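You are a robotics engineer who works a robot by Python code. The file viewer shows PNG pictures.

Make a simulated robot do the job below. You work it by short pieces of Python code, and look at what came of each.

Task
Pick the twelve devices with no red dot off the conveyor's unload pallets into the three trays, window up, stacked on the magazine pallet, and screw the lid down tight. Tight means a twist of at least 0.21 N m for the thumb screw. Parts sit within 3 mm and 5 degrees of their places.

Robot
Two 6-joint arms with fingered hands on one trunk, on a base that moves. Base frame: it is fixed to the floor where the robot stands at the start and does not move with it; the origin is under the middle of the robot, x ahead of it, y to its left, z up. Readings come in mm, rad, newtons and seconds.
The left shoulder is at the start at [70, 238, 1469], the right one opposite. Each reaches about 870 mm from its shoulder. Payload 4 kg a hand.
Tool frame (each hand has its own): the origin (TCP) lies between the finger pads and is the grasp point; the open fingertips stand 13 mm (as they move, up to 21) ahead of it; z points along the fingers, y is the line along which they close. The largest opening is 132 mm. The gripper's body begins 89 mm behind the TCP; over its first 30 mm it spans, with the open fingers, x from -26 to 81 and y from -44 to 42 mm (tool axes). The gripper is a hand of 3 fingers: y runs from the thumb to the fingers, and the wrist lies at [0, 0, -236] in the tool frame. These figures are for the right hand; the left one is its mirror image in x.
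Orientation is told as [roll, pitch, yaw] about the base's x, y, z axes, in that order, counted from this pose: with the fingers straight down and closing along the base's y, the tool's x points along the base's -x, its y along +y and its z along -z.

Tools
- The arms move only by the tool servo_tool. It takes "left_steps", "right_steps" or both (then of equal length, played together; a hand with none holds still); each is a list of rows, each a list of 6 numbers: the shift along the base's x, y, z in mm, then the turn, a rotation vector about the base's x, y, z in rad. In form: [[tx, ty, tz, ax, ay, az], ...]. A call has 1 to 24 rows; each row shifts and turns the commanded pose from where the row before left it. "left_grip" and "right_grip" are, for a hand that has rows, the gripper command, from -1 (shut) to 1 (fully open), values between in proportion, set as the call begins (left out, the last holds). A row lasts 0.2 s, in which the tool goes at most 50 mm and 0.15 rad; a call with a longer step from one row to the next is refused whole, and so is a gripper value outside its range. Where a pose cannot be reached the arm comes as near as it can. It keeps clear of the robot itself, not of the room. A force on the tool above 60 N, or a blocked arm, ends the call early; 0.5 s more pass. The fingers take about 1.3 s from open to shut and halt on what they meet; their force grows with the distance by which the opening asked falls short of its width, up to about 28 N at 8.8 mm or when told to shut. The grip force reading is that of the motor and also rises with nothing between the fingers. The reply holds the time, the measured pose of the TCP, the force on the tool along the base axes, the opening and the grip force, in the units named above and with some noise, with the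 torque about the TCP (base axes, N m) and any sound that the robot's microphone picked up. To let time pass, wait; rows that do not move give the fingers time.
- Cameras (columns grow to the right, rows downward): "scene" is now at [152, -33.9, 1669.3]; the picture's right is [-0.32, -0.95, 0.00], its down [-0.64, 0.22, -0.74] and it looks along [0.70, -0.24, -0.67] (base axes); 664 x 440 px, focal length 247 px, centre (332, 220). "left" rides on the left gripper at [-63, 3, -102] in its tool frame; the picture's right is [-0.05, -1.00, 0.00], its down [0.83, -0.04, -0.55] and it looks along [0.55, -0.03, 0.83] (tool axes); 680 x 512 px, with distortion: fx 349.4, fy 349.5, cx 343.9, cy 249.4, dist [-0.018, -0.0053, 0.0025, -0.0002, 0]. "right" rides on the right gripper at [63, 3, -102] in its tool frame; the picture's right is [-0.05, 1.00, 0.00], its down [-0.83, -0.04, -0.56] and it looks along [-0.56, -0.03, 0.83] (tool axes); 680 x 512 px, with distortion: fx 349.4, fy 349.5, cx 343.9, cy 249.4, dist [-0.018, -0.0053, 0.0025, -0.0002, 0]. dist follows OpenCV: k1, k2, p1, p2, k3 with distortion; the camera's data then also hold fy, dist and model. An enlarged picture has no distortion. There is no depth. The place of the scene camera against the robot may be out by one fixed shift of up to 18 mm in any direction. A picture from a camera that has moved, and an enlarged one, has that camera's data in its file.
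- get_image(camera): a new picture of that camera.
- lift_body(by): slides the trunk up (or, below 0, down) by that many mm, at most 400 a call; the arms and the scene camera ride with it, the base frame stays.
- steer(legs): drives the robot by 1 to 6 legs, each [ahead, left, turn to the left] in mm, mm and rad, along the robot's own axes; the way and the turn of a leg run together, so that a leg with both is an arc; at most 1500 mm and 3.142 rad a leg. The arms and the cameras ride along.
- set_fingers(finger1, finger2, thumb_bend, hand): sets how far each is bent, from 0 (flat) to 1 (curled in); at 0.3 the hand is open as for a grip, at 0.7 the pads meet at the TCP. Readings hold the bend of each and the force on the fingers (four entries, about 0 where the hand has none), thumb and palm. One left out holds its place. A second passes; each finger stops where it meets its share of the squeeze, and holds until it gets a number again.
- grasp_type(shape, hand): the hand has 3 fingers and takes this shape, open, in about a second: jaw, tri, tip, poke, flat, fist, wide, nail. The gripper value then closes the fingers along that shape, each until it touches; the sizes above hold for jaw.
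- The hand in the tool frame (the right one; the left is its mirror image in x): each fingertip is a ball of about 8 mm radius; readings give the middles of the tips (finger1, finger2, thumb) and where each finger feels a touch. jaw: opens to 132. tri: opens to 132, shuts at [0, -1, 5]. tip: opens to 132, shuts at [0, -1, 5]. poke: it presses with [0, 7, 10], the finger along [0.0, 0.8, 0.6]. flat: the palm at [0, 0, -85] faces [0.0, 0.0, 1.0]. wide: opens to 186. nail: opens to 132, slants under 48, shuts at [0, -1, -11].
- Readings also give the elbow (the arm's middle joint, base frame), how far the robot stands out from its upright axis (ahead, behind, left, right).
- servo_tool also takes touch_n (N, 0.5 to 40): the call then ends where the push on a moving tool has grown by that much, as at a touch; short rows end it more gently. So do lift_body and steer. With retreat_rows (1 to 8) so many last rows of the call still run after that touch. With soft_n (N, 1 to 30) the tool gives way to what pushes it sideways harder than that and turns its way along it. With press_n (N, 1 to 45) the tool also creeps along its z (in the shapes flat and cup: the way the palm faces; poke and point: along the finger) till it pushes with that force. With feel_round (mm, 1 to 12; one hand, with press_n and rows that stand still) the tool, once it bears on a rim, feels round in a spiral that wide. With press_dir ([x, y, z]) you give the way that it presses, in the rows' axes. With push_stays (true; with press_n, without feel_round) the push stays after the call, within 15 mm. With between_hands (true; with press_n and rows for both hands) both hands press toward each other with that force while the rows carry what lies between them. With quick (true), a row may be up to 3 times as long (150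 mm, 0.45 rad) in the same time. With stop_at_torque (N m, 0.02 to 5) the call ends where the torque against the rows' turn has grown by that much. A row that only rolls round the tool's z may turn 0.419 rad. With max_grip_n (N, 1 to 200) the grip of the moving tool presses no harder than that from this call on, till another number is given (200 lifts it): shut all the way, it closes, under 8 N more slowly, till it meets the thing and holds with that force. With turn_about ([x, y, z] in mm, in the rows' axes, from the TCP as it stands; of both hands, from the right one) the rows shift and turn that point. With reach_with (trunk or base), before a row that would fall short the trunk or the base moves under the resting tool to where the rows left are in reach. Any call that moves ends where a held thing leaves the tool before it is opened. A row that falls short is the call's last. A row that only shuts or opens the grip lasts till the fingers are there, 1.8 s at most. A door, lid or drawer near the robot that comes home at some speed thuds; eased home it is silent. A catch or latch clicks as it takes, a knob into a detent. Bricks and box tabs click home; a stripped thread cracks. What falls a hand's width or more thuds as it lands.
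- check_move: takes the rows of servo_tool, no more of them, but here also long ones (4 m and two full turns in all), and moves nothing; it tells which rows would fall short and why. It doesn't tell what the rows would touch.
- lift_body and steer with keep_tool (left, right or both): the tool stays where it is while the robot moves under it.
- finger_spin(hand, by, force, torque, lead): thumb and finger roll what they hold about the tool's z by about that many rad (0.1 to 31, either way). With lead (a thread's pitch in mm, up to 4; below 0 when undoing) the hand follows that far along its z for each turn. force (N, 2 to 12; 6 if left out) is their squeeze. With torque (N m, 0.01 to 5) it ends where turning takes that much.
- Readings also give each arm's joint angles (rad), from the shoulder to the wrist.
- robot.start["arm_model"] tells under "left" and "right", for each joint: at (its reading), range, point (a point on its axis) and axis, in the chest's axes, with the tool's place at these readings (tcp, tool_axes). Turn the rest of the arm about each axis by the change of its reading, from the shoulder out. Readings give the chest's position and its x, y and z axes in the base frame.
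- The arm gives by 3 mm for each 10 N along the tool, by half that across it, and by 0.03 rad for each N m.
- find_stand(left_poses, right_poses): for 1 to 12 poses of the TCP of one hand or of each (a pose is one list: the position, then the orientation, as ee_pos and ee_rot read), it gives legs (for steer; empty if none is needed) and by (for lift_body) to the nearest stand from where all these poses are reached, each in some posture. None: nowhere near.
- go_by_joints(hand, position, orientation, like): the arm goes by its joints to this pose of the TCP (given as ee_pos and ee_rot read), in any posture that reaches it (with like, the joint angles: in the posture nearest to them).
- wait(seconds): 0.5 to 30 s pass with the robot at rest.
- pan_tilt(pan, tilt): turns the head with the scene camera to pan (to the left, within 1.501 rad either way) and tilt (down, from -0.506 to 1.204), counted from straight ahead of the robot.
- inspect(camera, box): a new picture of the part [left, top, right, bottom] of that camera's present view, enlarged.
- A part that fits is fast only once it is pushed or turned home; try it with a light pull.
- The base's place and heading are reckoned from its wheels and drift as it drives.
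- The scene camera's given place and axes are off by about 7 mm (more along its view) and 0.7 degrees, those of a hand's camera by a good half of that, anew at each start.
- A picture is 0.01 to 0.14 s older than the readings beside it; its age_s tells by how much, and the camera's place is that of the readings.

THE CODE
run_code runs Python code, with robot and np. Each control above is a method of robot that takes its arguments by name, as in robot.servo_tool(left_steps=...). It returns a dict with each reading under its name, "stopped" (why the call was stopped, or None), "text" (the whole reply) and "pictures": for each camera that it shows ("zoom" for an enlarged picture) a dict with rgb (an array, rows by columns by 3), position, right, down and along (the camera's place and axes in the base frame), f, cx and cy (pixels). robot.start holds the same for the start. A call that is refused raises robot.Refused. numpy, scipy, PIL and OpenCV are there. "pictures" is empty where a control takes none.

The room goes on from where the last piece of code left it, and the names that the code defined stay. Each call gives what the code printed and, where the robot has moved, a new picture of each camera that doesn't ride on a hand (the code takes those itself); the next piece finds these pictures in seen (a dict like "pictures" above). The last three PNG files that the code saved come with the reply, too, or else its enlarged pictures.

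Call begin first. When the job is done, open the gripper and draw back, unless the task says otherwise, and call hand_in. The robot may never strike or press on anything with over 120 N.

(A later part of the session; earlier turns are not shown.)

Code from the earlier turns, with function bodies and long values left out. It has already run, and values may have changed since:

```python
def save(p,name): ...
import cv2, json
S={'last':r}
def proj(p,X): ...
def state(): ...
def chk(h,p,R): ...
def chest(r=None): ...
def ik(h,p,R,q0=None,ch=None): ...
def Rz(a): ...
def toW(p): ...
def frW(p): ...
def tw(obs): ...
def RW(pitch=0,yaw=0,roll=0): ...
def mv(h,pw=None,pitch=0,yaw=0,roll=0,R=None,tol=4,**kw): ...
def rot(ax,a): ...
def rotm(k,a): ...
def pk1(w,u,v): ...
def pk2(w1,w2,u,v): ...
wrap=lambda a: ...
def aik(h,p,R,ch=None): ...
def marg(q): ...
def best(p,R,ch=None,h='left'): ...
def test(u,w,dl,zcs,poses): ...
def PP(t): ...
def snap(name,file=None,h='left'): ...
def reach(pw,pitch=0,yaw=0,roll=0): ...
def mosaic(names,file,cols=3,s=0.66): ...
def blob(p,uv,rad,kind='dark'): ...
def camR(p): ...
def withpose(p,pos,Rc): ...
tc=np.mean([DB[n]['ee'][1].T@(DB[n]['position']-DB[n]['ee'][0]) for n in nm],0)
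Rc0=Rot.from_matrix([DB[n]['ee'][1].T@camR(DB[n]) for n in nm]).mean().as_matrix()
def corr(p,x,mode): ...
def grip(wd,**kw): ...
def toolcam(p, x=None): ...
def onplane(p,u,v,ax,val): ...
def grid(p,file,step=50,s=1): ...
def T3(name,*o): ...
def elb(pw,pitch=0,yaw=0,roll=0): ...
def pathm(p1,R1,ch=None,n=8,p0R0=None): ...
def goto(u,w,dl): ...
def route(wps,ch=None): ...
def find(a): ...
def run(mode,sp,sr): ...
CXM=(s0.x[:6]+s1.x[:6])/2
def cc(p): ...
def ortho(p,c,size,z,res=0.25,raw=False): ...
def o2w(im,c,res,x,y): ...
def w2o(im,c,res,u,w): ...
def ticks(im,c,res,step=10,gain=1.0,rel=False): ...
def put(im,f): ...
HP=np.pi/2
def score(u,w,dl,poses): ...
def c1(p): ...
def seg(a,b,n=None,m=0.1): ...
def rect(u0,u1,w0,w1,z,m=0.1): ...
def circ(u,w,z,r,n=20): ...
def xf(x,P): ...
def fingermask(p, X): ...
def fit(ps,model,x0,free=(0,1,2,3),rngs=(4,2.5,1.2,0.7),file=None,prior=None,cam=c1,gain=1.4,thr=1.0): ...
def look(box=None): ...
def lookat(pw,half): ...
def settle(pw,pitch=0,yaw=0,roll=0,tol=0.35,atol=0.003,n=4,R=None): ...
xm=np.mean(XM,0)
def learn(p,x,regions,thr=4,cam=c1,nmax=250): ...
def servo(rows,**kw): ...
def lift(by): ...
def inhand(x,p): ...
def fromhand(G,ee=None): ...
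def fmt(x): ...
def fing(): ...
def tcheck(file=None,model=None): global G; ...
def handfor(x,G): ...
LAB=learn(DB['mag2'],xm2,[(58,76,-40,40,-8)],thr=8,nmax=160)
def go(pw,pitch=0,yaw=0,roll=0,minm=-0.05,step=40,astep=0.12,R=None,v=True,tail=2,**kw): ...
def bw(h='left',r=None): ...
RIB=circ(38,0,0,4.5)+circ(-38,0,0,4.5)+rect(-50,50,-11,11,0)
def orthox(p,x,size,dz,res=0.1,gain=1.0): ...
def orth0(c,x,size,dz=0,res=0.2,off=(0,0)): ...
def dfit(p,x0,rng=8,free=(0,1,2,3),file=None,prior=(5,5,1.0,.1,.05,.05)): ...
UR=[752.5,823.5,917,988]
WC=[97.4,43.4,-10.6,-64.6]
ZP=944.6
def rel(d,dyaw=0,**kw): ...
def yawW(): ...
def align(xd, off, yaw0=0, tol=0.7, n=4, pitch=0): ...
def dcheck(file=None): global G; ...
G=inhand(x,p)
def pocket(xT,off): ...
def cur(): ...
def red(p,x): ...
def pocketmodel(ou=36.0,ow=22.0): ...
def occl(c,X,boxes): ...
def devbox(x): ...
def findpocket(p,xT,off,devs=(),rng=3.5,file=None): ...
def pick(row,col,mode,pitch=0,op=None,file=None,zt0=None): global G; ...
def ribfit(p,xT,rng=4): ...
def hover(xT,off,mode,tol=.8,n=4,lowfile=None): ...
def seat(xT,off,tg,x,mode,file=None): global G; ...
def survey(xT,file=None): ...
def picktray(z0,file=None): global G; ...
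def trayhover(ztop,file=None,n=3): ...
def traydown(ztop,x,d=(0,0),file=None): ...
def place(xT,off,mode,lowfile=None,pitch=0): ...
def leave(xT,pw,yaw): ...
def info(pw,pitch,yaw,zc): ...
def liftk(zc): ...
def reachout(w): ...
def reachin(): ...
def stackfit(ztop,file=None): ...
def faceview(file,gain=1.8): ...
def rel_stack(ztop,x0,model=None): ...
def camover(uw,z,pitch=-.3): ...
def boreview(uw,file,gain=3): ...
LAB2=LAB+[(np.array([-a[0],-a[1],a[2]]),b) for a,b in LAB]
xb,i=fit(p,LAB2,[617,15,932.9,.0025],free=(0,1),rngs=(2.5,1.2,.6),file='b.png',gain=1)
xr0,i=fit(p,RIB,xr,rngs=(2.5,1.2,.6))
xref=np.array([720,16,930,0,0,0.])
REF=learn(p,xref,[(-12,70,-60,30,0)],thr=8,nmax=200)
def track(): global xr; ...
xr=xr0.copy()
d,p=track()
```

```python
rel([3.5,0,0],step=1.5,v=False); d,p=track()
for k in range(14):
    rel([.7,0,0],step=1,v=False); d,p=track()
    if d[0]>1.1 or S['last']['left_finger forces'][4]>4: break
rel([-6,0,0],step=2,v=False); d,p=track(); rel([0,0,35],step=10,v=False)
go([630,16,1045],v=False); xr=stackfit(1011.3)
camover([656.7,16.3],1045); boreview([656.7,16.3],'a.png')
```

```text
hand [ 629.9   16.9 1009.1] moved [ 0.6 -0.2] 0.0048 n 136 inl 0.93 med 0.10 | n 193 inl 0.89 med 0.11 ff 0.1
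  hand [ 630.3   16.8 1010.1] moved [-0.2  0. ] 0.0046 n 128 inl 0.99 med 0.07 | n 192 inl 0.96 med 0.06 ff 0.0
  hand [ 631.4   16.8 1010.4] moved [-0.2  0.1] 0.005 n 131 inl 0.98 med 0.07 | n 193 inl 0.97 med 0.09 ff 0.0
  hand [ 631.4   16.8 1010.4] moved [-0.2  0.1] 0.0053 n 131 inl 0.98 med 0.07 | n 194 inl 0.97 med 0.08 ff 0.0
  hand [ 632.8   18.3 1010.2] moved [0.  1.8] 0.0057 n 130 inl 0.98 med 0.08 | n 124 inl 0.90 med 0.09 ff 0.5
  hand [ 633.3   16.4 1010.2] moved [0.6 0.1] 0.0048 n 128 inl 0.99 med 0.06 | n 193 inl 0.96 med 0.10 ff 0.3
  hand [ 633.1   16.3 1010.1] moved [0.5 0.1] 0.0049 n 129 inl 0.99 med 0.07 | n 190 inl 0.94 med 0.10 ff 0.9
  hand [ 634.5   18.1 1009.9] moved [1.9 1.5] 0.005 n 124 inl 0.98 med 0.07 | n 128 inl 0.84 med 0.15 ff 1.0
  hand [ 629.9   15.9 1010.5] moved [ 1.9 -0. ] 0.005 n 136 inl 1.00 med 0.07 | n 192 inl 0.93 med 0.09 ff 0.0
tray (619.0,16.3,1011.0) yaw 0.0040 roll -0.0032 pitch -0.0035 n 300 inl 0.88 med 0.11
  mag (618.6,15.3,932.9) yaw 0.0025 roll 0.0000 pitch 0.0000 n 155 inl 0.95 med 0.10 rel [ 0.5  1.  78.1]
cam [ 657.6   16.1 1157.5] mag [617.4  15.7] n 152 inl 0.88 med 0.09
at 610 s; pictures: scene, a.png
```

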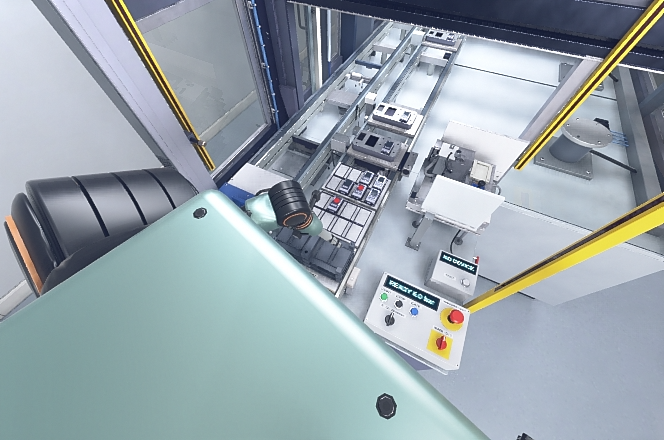

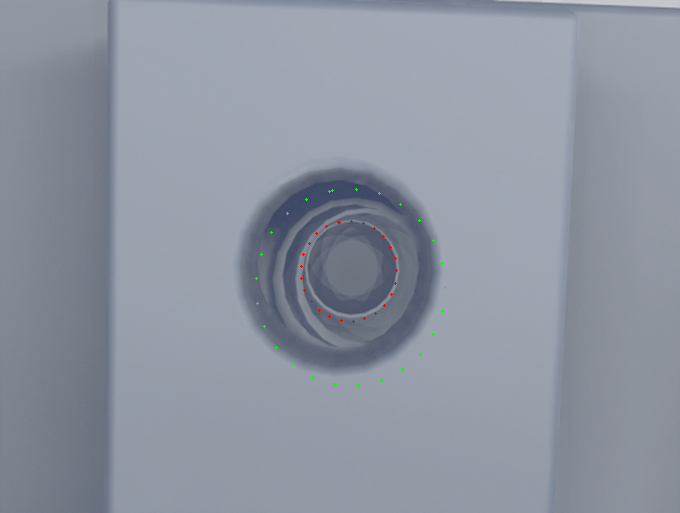

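```python
xT=np.array([618.9,16.6,1011.2,0.004,0,0])
for pw in((618,111,1007),(618,111,1018),(618,111,1025),(618,111,1033),(618,75,1022),(618,72,1047),(650,72,1047)): print(pw,info(pw,-.06,0,1489))
def pick(row,col,mode,pitch=0,op=None,file=None,zt0=1.7,need=-1.0):
    global G
    yaw0=0 if mode=='W' else -HP; op=op or (37 if mode=='W' else 68)
    x0=np.array([UR[row],WC[col]+(1 if row==3 else 0),ZP,0,0,0]); 
    go([x0[0],x0[1],975],pitch=pitch,yaw=yaw0,v=False); grip(op,max_grip_n=12); state()
    p=lookat(x0[:3],170); xd,i=dfit(p,x0); print('found',fmt(xd),i,'red',round(red(p,xd)))
    assert float(i.split()[1])>.7 and red(p,xd)<30 and abs(xd[2]-ZP)<4
    off=np.array([0,.6]) if mode=='W' else np.array([.5,0])
    off=off+[4.6*np.sin(pitch),0]
    go([xd[0]+off[0],xd[1]+off[1],958],pitch=pitch,yaw=yaw0+xd[3],step=8,v=False)
    xd,p=align(xd,off,yaw0,tol=np.array([2,.8]) if mode=='W' else np.array([1.2,1.0]))
    zt=xd[2]-zt0
    for k in range(4):
        r=rel([0,0,zt-cur()[2]],step=1.5,touch_n=3,tail=1); state()
        p=lookat(xd[:3],170); x,i=dfit(p,xd,file=file); G=inhand(x,p); print('  at',fmt(x),i,'inhand',G[0],'ff',S['last']['left_finger forces'])
        e=x[:2]+off-cur()[:2]
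        if G[0][2]<need and (mode=='W' or abs(e[1])<1.6): break
        rel([e[0]*.6,e[1]*.6,0],v=False); zt=cur()[2]-(G[0][2]+zt0)
    assert G[0][2]<need+.5,'not deep enough'
    grip(0,max_grip_n=12); dcheck()
    rel([0,0,10],step=2,touch_n=6,v=False); assert not S['last']['stopped']
    rel([0,0,35],step=12,v=False); x,p=dcheck(file)
    assert G[0][2]<0.5 and x[2]>975 and S['last']['left_width']>25
go([700,10,1050],pitch=-.2,v=False); grip(42); reachout(-10)
print('elbow',toW(S['last']['left_elbow']))
pick(3,2,'W',pitch=-.06,file='a.png',zt0=1.9,need=-1.2)
```

```text
(618, 111, 1007) (0.23, [387.0, 295.0, 1383.0], [1.22, 2.08, -1.13])
(618, 111, 1018) (0.09, [412.0, 301.0, 1420.0], [1.36, 2.11, -1.03])
(618, 111, 1025) None
(618, 111, 1033) None
(618, 75, 1022) (0.36, [366.0, 272.0, 1329.0], [1.02, 2.15, -1.36])
(618, 72, 1047) (0.26, [392.0, 290.0, 1372.0], [1.19, 2.22, -1.3])
(650, 72, 1047) (0.39, [386.0, 263.0, 1318.0], [1.0, 2.12, -1.47])
trunk [ 223.7 -219.8 1391.5] None
W [ 929.6  -11.  1000.1] rpy [-0.002, -0.299, 0.0] F [ 0.3  0.8 -0.1] T [ 0.    0.   -0.02] w 41.6 g 0.1  
trunk [ 224.4 -219.3 1247.6] None
W [980.2  -8.8 994.6] rpy [0.009, -0.2, -0.003] F [-0.7 -0.1 -0.6] T [ 0.01 -0.02 -0.03] w 41.6 g 0.1  
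elbow [ 636.7    14.18 1106.2 ]
found (992.8,-10.2,943.4) yaw -0.0000 roll 0.0000 pitch 0.0000 ncc 0.94 n 196 inl 0.89 med 0.08 red -20
  dev (992.5,-11.1,943.8) yaw -0.0011 roll 0.0000 pitch 0.0000 ncc 0.95 n 195 inl 0.89 med 0.08 err [-0.3  0.7] -0.01
W [992.6  -9.3 942.4] rpy [-0.001, -0.059, 0.009] F [0.1 0.8 1.1] T [ 0.   -0.01 -0.01] w 37.0 g 0.1  
  at (991.6,-9.5,944.5) yaw 0.0023 roll 0.0000 pitch 0.0000 ncc 0.96 n 202 inl 0.95 med 0.09 inhand [ 0.7  -0.29 -2.39] ff [0.0, 0.0, 0.1, 0.0, 0.7, 0.1]
  held (991.4,-9.7,944.3) yaw -0.0056 roll 0.0028 pitch 0.0114 ncc 0.95 n 198 inl 0.96 med 0.07 inhand [ 0.94 -0.42 -2.27] w 31.7 ff [5.4, 5.8, 0.1, 0.0, 10.4, 0.0]
  held (990.0,-9.8,988.1) yaw -0.0011 roll -0.0056 pitch -0.0155 ncc 0.95 n 195 inl 0.95 med 0.08 inhand [ 1.36 -0.44 -2.09] w 31.7 ff [5.3, 5.3, 0.0, 0.1, 10.7, 0.1]
at 635 s; pictures: scene, a.png
```

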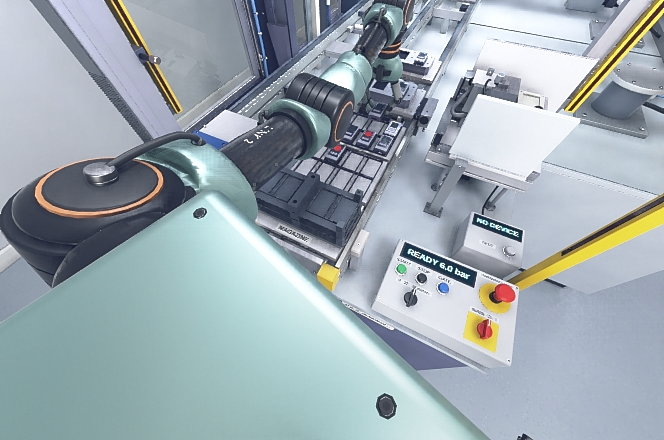

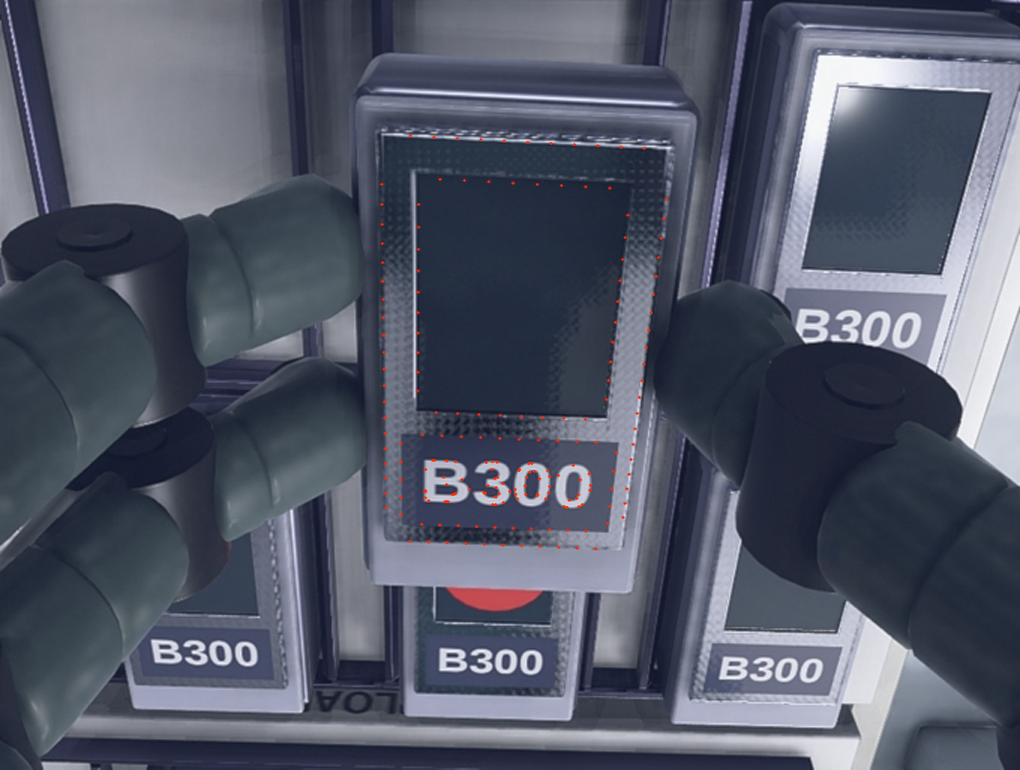

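```python
reachin(); go([800,40,1048],pitch=-.06,step=25,v=False); dcheck()
tg=pocket(xT,95); tg[2]=xT[2]-2.8; Re=RW(-.06,yawW()+tg[3]-fromhand(G)[3]); pw=toW(frW(tg[:3])-Re@G[0]); print(pw)
go([pw[0],74,1048],R=Re,step=25,v=False); go([pw[0],74,pw[2]+12],R=Re,step=8,touch_n=4); assert not S['last']['stopped']
go(pw+[0,-1,9.5],R=Re,step=4,touch_n=4); print(S['last']['left_joint angles'])
tg,x=hover(xT,95,'W',n=2,lowfile='a.png')
```

```text
trunk [ 223.3 -220.6 1389.7] None
W [978.8  -9.4 994.5] rpy [-0.005, -0.202, -0.001] F [-0.5 -0.7 -0.4] T [ 0.01  0.   -0.02] w 31.6 g 12.2  
trunk [ 223.7 -220.7 1488.7] None
W [ 929.6  -10.1 1003. ] rpy [0.002, -0.298, -0.004] F [ 0.4 -0.1 -0.3] T [0.02 0.01 0.03] w 31.6 g 12.4  
  held (801.4,40.8,1052.6) yaw -0.0126 roll 0.0054 pitch -0.0209 ncc 0.94 n 202 inl 0.96 med 0.05 inhand [ 0.21 -0.33 -3.16] w 31.6 ff [5.4, 5.3, 0.0, 0.1, 10.6, 0.1]
[ 618.92  111.93 1005.26]
W [ 620.2   74.8 1018.3] rpy [-0.002, -0.06, 0.016] F [-0.2  0.1  0.1] T [-0.    0.01  0.02] w 31.3 g 11.7  
W [ 621.7  111.4 1016.4] rpy [-0.002, -0.06, 0.016] F [ 0.8 -0.1 -0.3] T [0.03 0.02 0.  ] w 31.3 g 12.2  
[-0.726, 1.368, 0.0, 2.103, 0.946, -1.012, 2.494]
  held (621.5,111.0,1019.3) yaw 0.0064 roll 0.0063 pitch -0.0171 ncc 0.94 n 203 inl 0.92 med 0.07 inhand [ 0.18 -0.31 -2.96] w 31.3 ff [5.2, 5.1, 0.0, 0.1, 10.3, 0.0]
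  err [-3.   0.6]
  held (617.8,111.6,1018.3) yaw 0.0063 roll 0.0059 pitch -0.0168 ncc 0.96 n 203 inl 0.92 med 0.07 inhand [ 0.18 -0.31 -2.96] w 31.3 ff [5.2, 5.0, 0.0, 0.0, 10.3, 0.1]
  err [0.7 0. ]
at 655 s; pictures: scene, a.png
```

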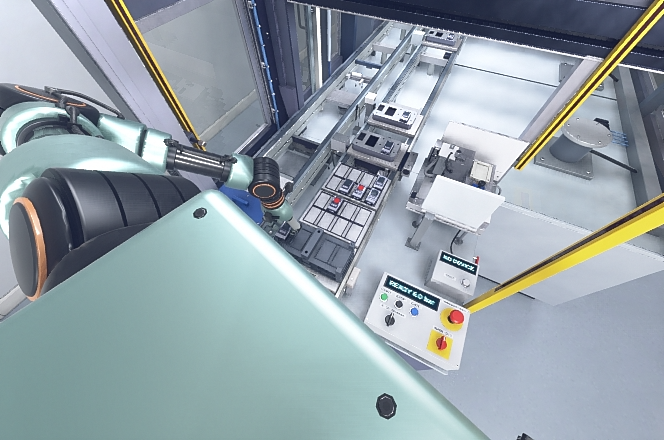

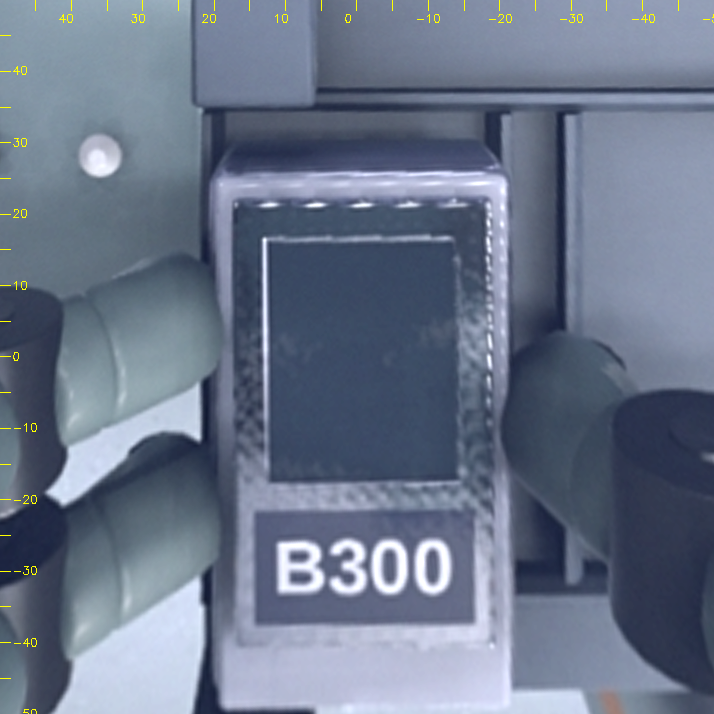

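```python
def seat(xT,off,tg,x,mode,file=None,out=None):
    global G
    for k in range(5):
        r=rel([0,0,tg[2]-x[2]-2.5],step=1.2,touch_n=3,tail=1); x,p=dcheck()
        if x[2]-tg[2]<2.2: break
        print('  early touch')
        if mode=='L': tg,x=hover(xT,off,mode,n=2)
        else: e=tg[:2]-x[:2]; rel([e[0]*.7,e[1]*.7,0.3],v=False); x,p=dcheck()
    assert x[2]-tg[2]<2.2,'not seated'
    grip(44 if mode=='W' else 70)
    if out: out()
    else: rel([0,0,25],step=6,v=False)
    state(); p=lookat(tg[:3],230); x,i=dfit(p,tg,free=range(6),file=file,prior=(5,5,3,.1,.1,.1)); print('SEATED',fmt(x),i,'dev from target',(x[:3]-tg[:3]).round(1))
    return x
def outL():
    c=cur(); go(c+[0,0,10],pitch=-.03,roll=.03,step=3,v=False,tail=0); go(c+[0,0,32],pitch=0,roll=.15,step=5,astep=.03)
print([info((618,111,z),0,0,1489) for z in(1016,)],best(frW([619,111,1038]),RW(0,0,.15)))
tg[:2]=[619.2,111.6]; rel([1.0,0,0],v=False); x,p=dcheck()
d=seat(xT,95,tg,x,'W',file='a.png',out=outL)
```

```text
[(0.23, [393.0, 294.0, 1381.0], [1.22, 2.07, -1.2])] (array([-0.47,  1.04,  0.  ,  2.14,  0.78, -1.54,  2.34]), np.float64(0.37069643006212916))
  held (619.6,111.7,1017.2) yaw 0.0066 roll 0.0059 pitch -0.0166 ncc 0.95 n 202 inl 0.92 med 0.07 inhand [ 0.18 -0.3  -2.96] w 31.3 ff [5.2, 5.1, 0.0, 0.0, 10.2, 0.0]
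W [ 618.2  110.8 1005.3] rpy [-0.002, -0.06, 0.016] F [ 0.1  1.7 -1. ] T [ 0.05 -0.02 -0.02] w 31.3 g 11.8 TOUCH in row 10  
  held (617.9,110.5,1008.5) yaw 0.0058 roll 0.0079 pitch -0.0132 ncc 0.93 n 204 inl 0.90 med 0.05 inhand [-0.   -0.28 -3.22] w 31.3 ff [5.5, 5.7, 0.0, 0.0, 10.8, 0.0]
W [ 619.4  111.6 1038.7] rpy [0.15, -0.001, -0.002] F [ 1.3 -0.3  0.5] T [ 0.05 -0.02  0.01] w 43.4 g 0.0  
SEATED (617.8,110.2,1007.7) yaw 0.0060 roll 0.0059 pitch 0.0064 ncc 0.94 n 201 inl 0.91 med 0.07 dev from target [-1.4 -1.4 -0.7]
at 664 s; pictures: scene, a.png
```

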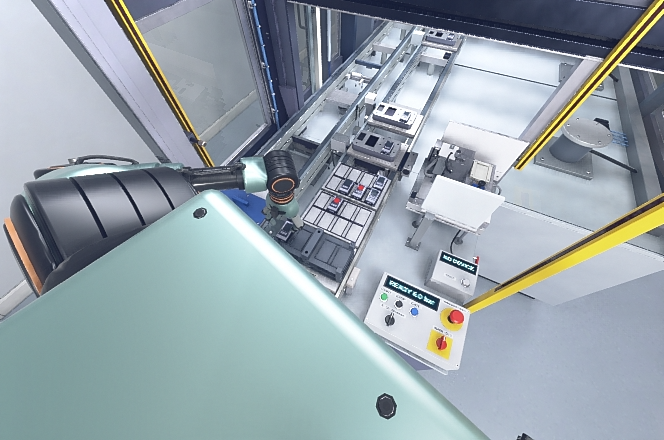

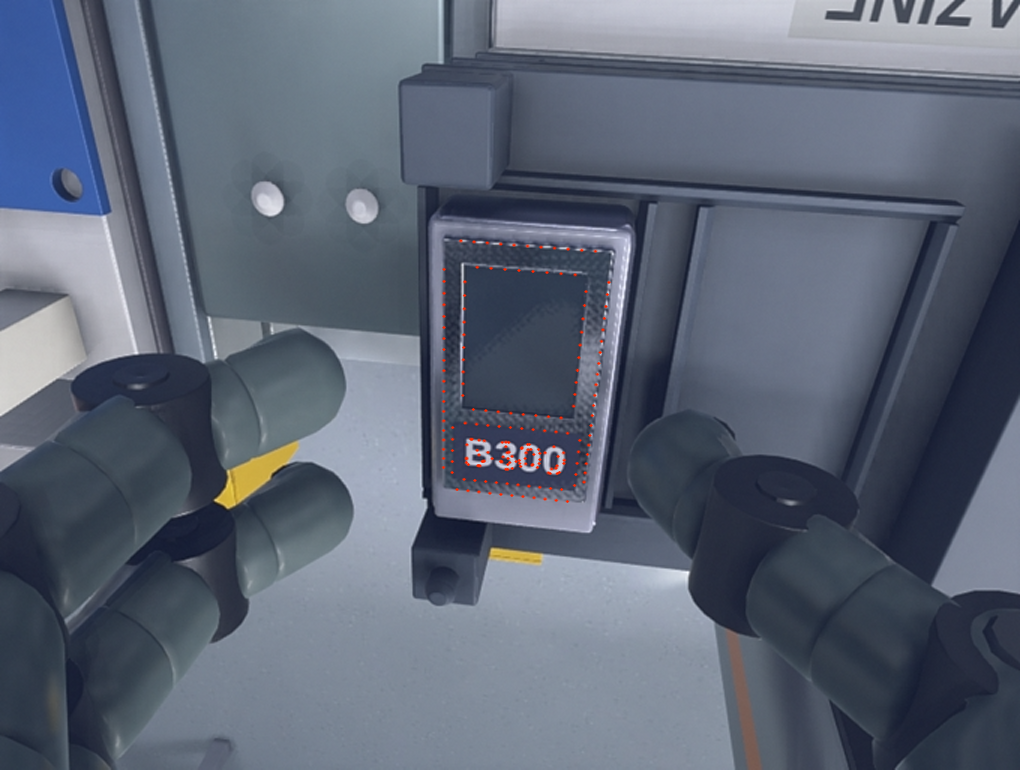

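```python
go([700,50,1050],pitch=-.1,v=False); reachout(-63)
pick(3,3,'W',pitch=-.06,file='b.png',zt0=1.9,need=-1.2)
reachin(); go([800,-50,1046],pitch=-.06,step=25,v=False); dcheck()
print(pathm(frW([619,-79,1045]),RW(-.06)))
tg,x=place(xT,-95.2,'W',lowfile='a.png',pitch=-.06); print(tg)
```

```text
trunk [ 223.4 -219.7 1393.5] None
W [933.3 -61.2 997.8] rpy [0.001, -0.295, -0.004] F [-0.3 -0.5  0.1] T [-0.03 -0.02 -0.01] w 43.4 g 0.1  
trunk [ 223.9 -219.5 1245.3] None
W [977.6 -64.3 993.9] rpy [0.002, -0.201, 0.004] F [-0.7 -0.2 -0.5] T [0.01 0.01 0.  ] w 43.4 g 0.1  
found (991.8,-64.6,944.5) yaw -0.0019 roll 0.0000 pitch 0.0000 ncc 0.97 n 188 inl 0.96 med 0.06 red -21
  dev (992.5,-66.0,945.4) yaw -0.0016 roll 0.0000 pitch 0.0000 ncc 0.96 n 198 inl 0.91 med 0.08 err [-0.7  0.3] 0.0
W [991.5 -64.4 941.7] rpy [0.001, -0.064, -0.002] F [0.4 0.3 0.1] T [-0.05  0.02  0.02] w 38.1 g 0.0  
  at (991.4,-64.7,943.7) yaw -0.0005 roll 0.0000 pitch 0.0000 ncc 0.93 n 200 inl 0.95 med 0.07 inhand [ 0.18 -0.25 -1.76] ff [0.0, 0.1, 0.0, 0.0, 0.1, 0.0]
  held (991.1,-64.8,943.3) yaw -0.0034 roll 0.0069 pitch 0.0004 ncc 0.95 n 199 inl 0.94 med 0.06 inhand [ 0.49 -0.34 -1.37] w 31.9 ff [4.9, 5.3, 0.1, 0.1, 10.1, 0.1]
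  held (990.5,-64.3,989.3) yaw -0.0046 roll 0.0143 pitch -0.0189 ncc 0.94 n 193 inl 0.95 med 0.06 inhand [ 0.33 -0.42 -1.66] w 32.2 ff [4.9, 5.2, 0.1, 0.1, 9.9, 0.0]
trunk [ 224.3 -220.2 1391.5] None
W [979.2 -64.5 994.7] rpy [-0.004, -0.197, -0.003] F [ 0.7 -0.7 -0.2] T [ 0.02 -0.    0.02] w 31.9 g 12.1  
trunk [ 224.2 -220.5 1487.7] None
W [ 930.9  -64.5 1003.7] rpy [-0.0, -0.304, 0.005] F [ 0.4  0.1 -0.7] T [ 0.01 -0.01  0.01] w 31.9 g 12.1  
  held (798.4,-47.7,1048.0) yaw -0.0027 roll 0.0095 pitch -0.0067 ncc 0.96 n 199 inl 0.95 med 0.06 inhand [ 0.03 -0.4  -1.58] w 31.9 ff [4.6, 5.4, 0.0, 0.0, 9.7, 0.0]
[0.11 0.09 0.07 0.05 0.04 0.03 0.03 0.03]
  held (618.8,-78.3,1017.0) yaw 0.0056 roll 0.0112 pitch -0.0111 ncc 0.95 n 189 inl 0.94 med 0.05 inhand [ 0.02 -0.46 -1.46] w 31.8 ff [4.6, 5.2, 0.0, 0.1, 9.4, 0.0]
  err [ 0.4 -0.3]
[ 619.28  -78.6  1008.4     0.  ]
at 702 s; pictures: scene, b.png, a.png
```

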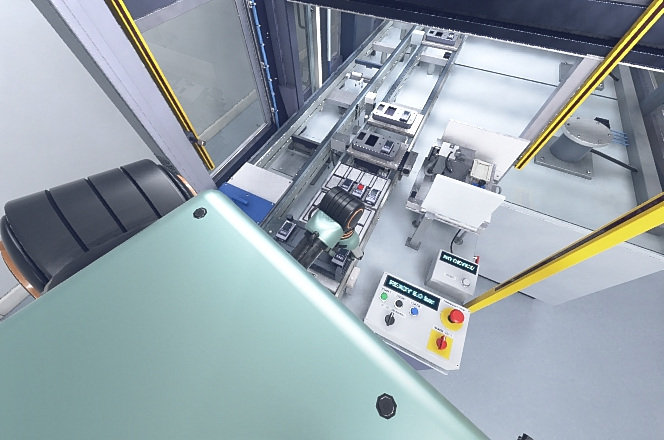

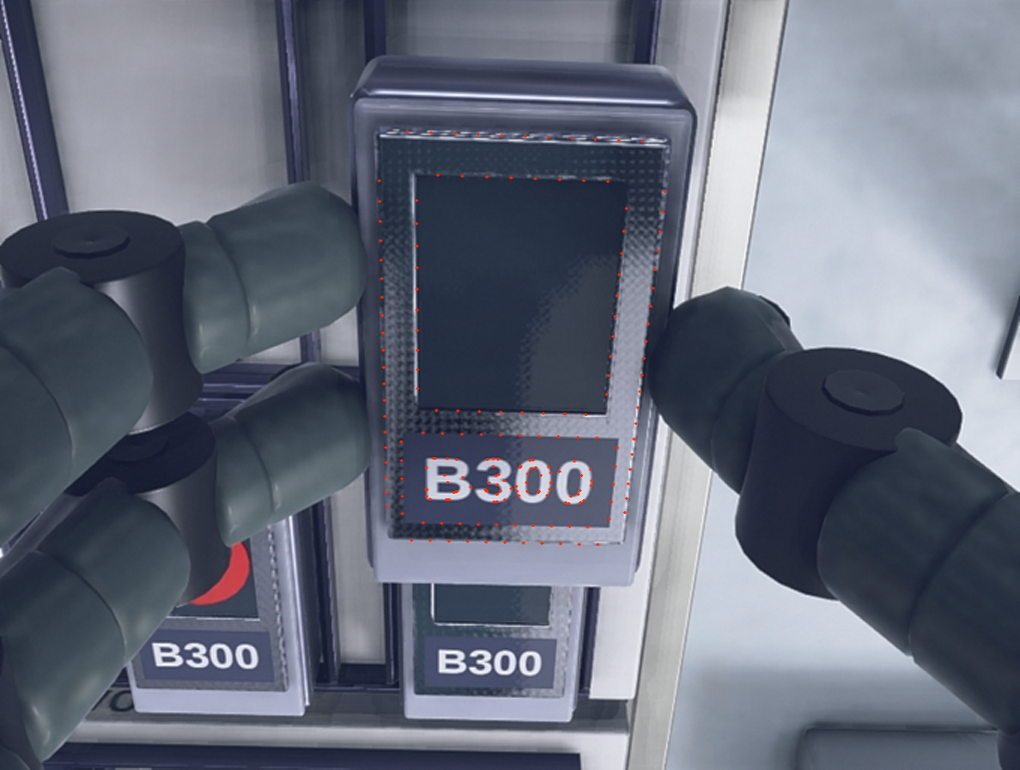

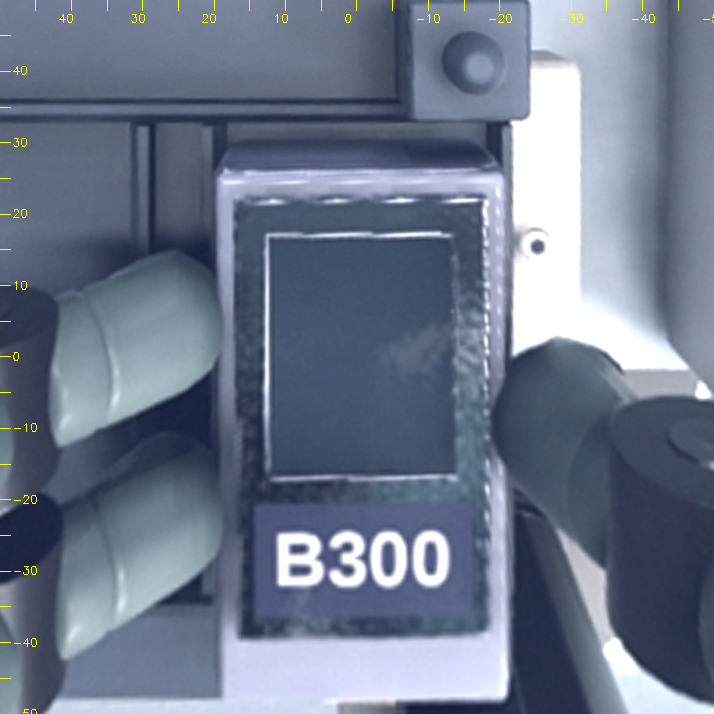

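```python
tg[:2]=[618.6,-78.5]
d=seat(xT,-95.2,tg,x,'W',file='a.png')
go([625,-70,1040],pitch=-.06,v=False); go([760,-50,1035],pitch=-.06,yaw=-.8,v=False); go([870,WC[3],995],yaw=-HP,v=False)
print([info((870,WC[3],995),0,-HP,z) for z in(1489,1430,1385)],info((917,WC[3],942),0,-HP,1385),info((917,WC[3],988),0,-HP,1385))
liftk(1385)
pick(2,3,'L',zt0=1.6,file='b.png',need=-.6)
go([870,WC[3],995],yaw=-HP,v=False); liftk(1489); go([800,-30,1040],yaw=-HP,v=False)
tg,x=place(xT,-44.5,'L',lowfile='c.png'); print(tg)
```

```text
W [ 621.3  -78.9 1007.8] rpy [-0.003, -0.059, 0.005] F [-0.2 -0.5 -0.3] T [ 0.01 -0.02 -0.03] w 32.3 g 11.9 TOUCH in row 10  
  held (620.3,-79.1,1009.5) yaw 0.0165 roll 0.0060 pitch -0.0012 ncc 0.95 n 194 inl 0.90 med 0.05 inhand [ 0.45 -0.51 -0.98] w 32.3 ff [5.2, 5.9, 0.0, 0.1, 10.8, 0.0]
SEATED (619.4,-78.3,1008.7) yaw 0.0148 roll 0.0005 pitch -0.0069 ncc 0.93 n 196 inl 0.88 med 0.08 dev from target [0.8 0.2 0.3]
[(0.37, [558.0, -10.0, 1243.0], [0.17, 1.03, -1.63]), (0.2, [562.0, -6.0, 1187.0], [0.18, 1.2, -1.8]), (0.08, [570.0, -5.0, 1149.0], [0.19, 1.29, -1.93])] (0.37, [603.0, -20.0, 1186.0], [0.17, 0.84, -1.64]) (0.23, [606.0, -17.0, 1189.0], [0.18, 0.96, -1.78])
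trunk [ 222.7 -220.6 1386.8] None
W [869.  -65.4 995. ] rpy [0.001, 0.004, -1.571] F [-0.9  0.2 -0.1] T [ 0.01 -0.05  0.03] w 43.3 g 0.1  
found (916.5,-63.9,942.8) yaw -0.0013 roll 0.0000 pitch 0.0000 ncc 0.95 n 192 inl 0.95 med 0.07 red -21
  dev (917.8,-63.6,943.8) yaw -0.0037 roll 0.0000 pitch 0.0000 ncc 0.95 n 189 inl 0.99 med 0.06 err [ 0.9 -0.7] -0.001
W [917.2 -64.4 939. ] rpy [-0.001, -0.005, -1.573] F [ 1.1 -1.1  0.7] T [ 0.02 -0.03 -0.02] w 67.4 g 0.0  
  at (916.8,-64.4,942.5) yaw -0.0062 roll 0.0000 pitch 0.0000 ncc 0.94 n 191 inl 0.97 med 0.06 inhand [-0.13 -0.32 -3.57] ff [0.3, 0.2, 0.0, 0.1, 0.0, 0.0]
  held (918.3,-65.0,944.6) yaw 0.0038 roll -0.0234 pitch 0.0230 ncc 0.95 n 191 inl 0.97 med 0.05 inhand [-0.29  0.5  -3.39] w 59.0 ff [6.2, 6.4, 0.1, 0.1, 11.1, 0.0]
  held (918.4,-64.0,988.9) yaw 0.0100 roll -0.0244 pitch 0.0292 ncc 0.95 n 189 inl 0.96 med 0.04 inhand [-0.4   0.33 -3.45] w 58.3 ff [5.6, 5.6, 0.1, 0.0, 11.2, 0.0]
trunk [ 222.9 -220.2 1483.5] None
W [868.  -64.5 994.6] rpy [0.0, -0.004, -1.572] F [ 0.2  0.8 -1.5] T [ 0.02 -0.01  0.01] w 58.3 g 11.6  
  held (616.8,-28.7,1017.0) yaw 0.0106 roll 0.0114 pitch 0.0276 ncc 0.96 n 200 inl 0.93 med 0.07 inhand [ 0.25  0.24 -2.44] w 58.6 ff [5.7, 5.6, 0.0, 0.0, 11.1, 0.0]
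  rib (617.5,14.7,1011.2) yaw 0.0069 roll 0.0000 pitch 0.0000 n 133 inl 0.95 med 0.08
  err [ 1. -1.]
  held (618.6,-29.4,1017.8) yaw 0.0106 roll 0.0115 pitch 0.0275 ncc 0.96 n 201 inl 0.93 med 0.07 inhand [ 0.25  0.24 -2.44] w 58.6 ff [5.5, 5.6, 0.0, 0.0, 11.2, 0.1]
  rib (618.4,15.1,1011.2) yaw 0.0055 roll 0.0000 pitch 0.0000 n 131 inl 1.00 med 0.08
  err [ 0. -0.]
[ 618.67  -29.38 1008.4     0.01]
at 740 s; pictures: scene, a.png, b.png, c.png
```

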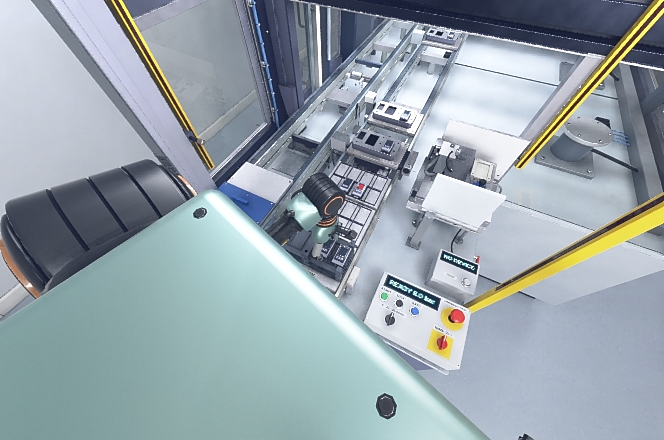

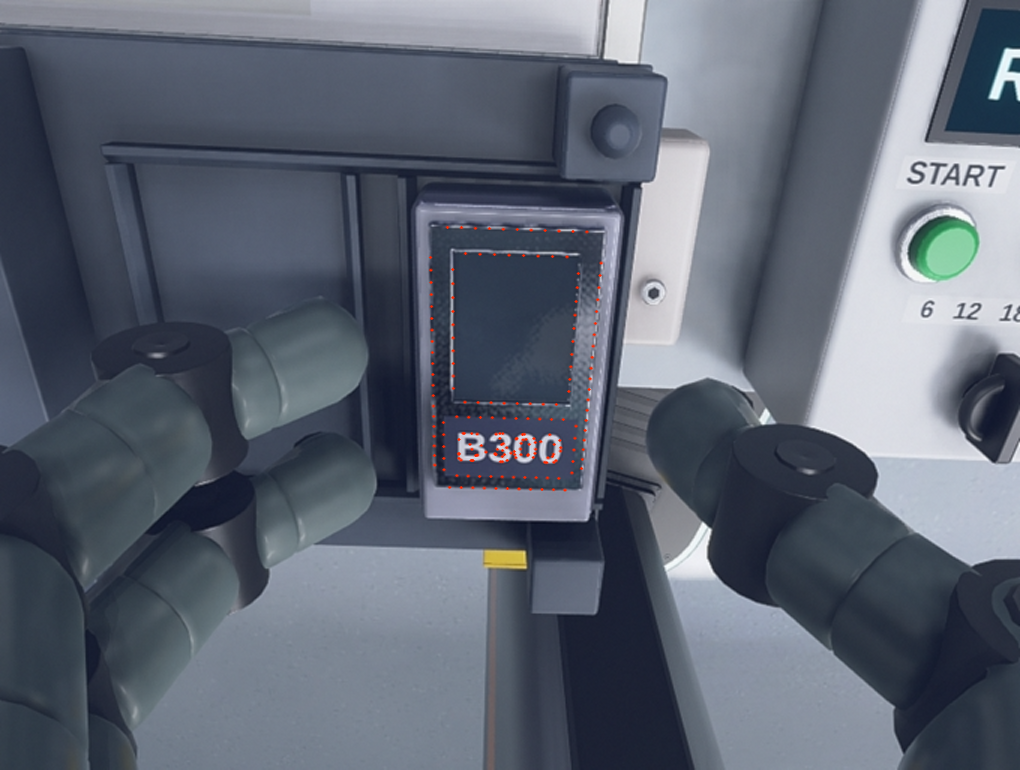

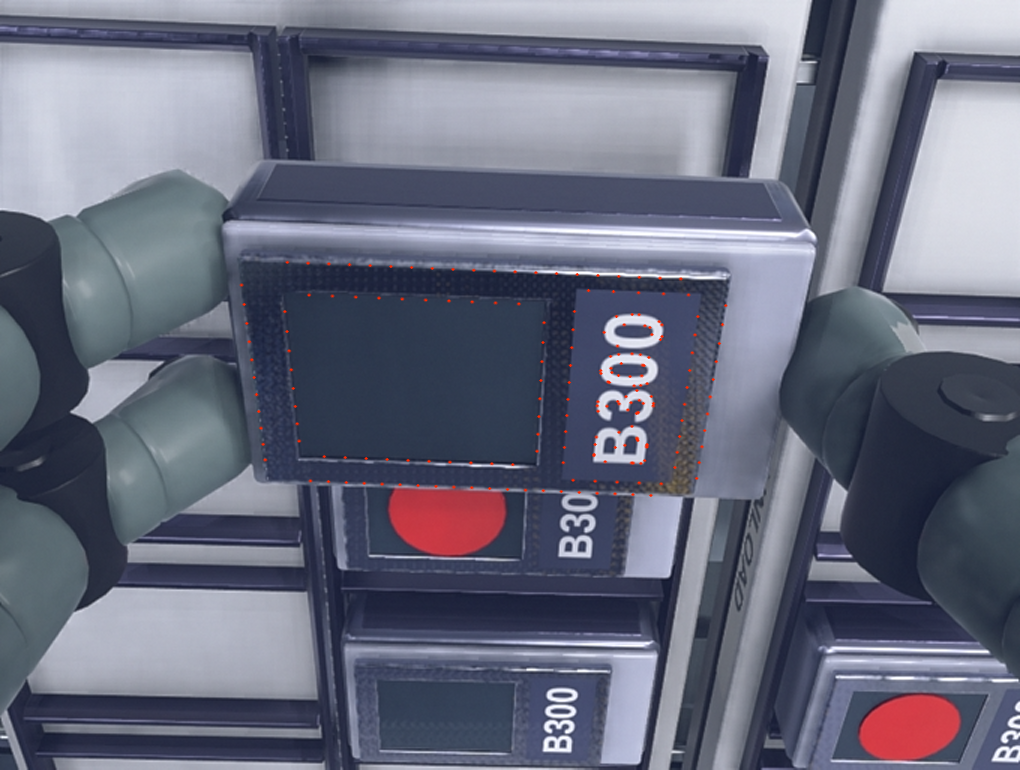

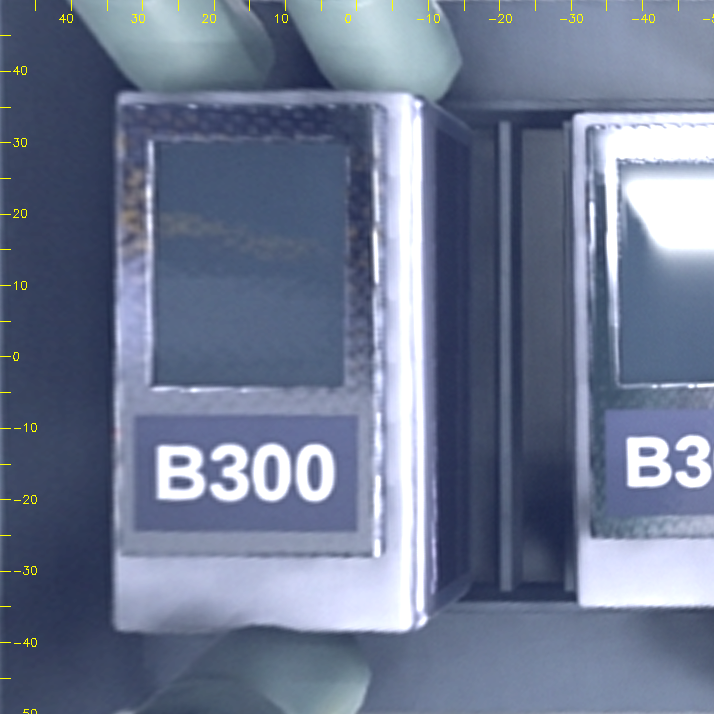

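```python
d=seat(xT,-44.5,tg,x,'L',file='a.png')
go([625,-25,1042],yaw=-HP,v=False); go([760,20,1040],yaw=-HP,v=False); go([870,WC[1],995],yaw=-HP,v=False)
liftk(1385)
pick(2,1,'L',zt0=1.4,file='b.png',need=-.6)
go([870,WC[1],995],yaw=-HP,v=False); liftk(1489); go([800,55,1040],yaw=-HP,v=False)
tg,x=place(xT,44.5,'L',lowfile='c.png'); print(tg)
```

```text
W [ 617.4  -28.9 1005.4] rpy [0.001, 0.001, -1.573] F [-0.5  0.3  0.5] T [-0.03 -0.01 -0.03] w 58.6 g 11.8 TOUCH in row 10  
  held (617.7,-28.5,1007.9) yaw 0.0083 roll 0.0196 pitch 0.0215 ncc 0.97 n 201 inl 0.94 med 0.07 inhand [ 0.28  0.19 -2.46] w 58.6 ff [5.6, 5.5, 0.0, 0.0, 11.4, 0.0]
SEATED (618.4,-29.4,1008.5) yaw 0.0064 roll 0.0315 pitch -0.0068 ncc 0.95 n 192 inl 0.92 med 0.08 dev from target [-0.3 -0.   0.1]
trunk [ 224.3 -220.1 1385.9] None
W [870.1  45.7 996.5] rpy [-0.001, 0.001, -1.571] F [ 0.3 -0.6  0.1] T [ 0.03 -0.    0.02] w 69.9 g 0.0  
found (916.9,43.4,943.0) yaw -0.0026 roll 0.0000 pitch 0.0000 ncc 0.94 n 193 inl 0.90 med 0.07 red -23
  dev (917.8,42.7,944.3) yaw -0.0062 roll 0.0000 pitch 0.0000 ncc 0.93 n 191 inl 0.91 med 0.07 err [-0.2  1.6] -0.004
  dev (917.4,44.7,942.8) yaw -0.0064 roll 0.0000 pitch 0.0000 ncc 0.95 n 193 inl 0.91 med 0.07 err [0.3 0.8] -0.004
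W [918.6  42.1 941. ] rpy [-0.001, 0.001, -1.573] F [-0.1 -0.1  0.6] T [-0.   -0.02  0.02] w 68.7 g 0.0  
  at (919.0,42.5,944.4) yaw -0.0047 roll 0.0000 pitch 0.0000 ncc 0.95 n 191 inl 0.91 med 0.07 inhand [ 0.49  0.22 -3.14] ff [0.1, 0.0, 0.1, 0.0, 0.1, 0.0]
  held (918.1,43.3,943.5) yaw 0.0047 roll 0.0001 pitch 0.0218 ncc 0.96 n 189 inl 0.98 med 0.05 inhand [ 0.71  0.63 -2.94] w 59.1 ff [6.2, 6.5, 0.0, 0.0, 11.0, 0.1]
  held (917.1,43.6,989.7) yaw 0.0029 roll -0.0223 pitch 0.0156 ncc 0.95 n 199 inl 0.96 med 0.05 inhand [ 0.32  0.34 -3.51] w 58.8 ff [5.6, 5.9, 0.0, 0.1, 11.6, 0.0]
trunk [ 223.5 -219.1 1485.4] None
W [870.7  43.6 996.4] rpy [0.002, -0.008, -1.574] F [-0.6  0.3 -0.6] T [ 0.02  0.03 -0.03] w 58.8 g 12.0  
  held (617.2,59.9,1017.9) yaw 0.0057 roll -0.0031 pitch 0.0031 ncc 0.95 n 196 inl 0.97 med 0.05 inhand [ 0.75  0.37 -3.41] w 58.9 ff [5.5, 5.7, 0.0, 0.1, 11.1, 0.0]
  rib (618.6,14.6,1011.2) yaw 0.0043 roll 0.0000 pitch 0.0000 n 139 inl 0.80 med 0.20
  err [ 1.2 -0.8]
  held (618.3,59.8,1018.4) yaw 0.0054 roll -0.0027 pitch 0.0012 ncc 0.96 n 197 inl 0.97 med 0.05 inhand [ 0.78  0.36 -3.37] w 58.9 ff [5.6, 5.7, 0.1, 0.0, 11.2, 0.1]
  rib (618.9,14.7,1011.2) yaw 0.0073 roll 0.0000 pitch 0.0000 n 139 inl 0.88 med 0.13
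  err [ 0.2 -0.6]
[ 618.54   59.2  1008.4     0.01]
at 776 s; pictures: scene, a.png, b.png, c.png
```

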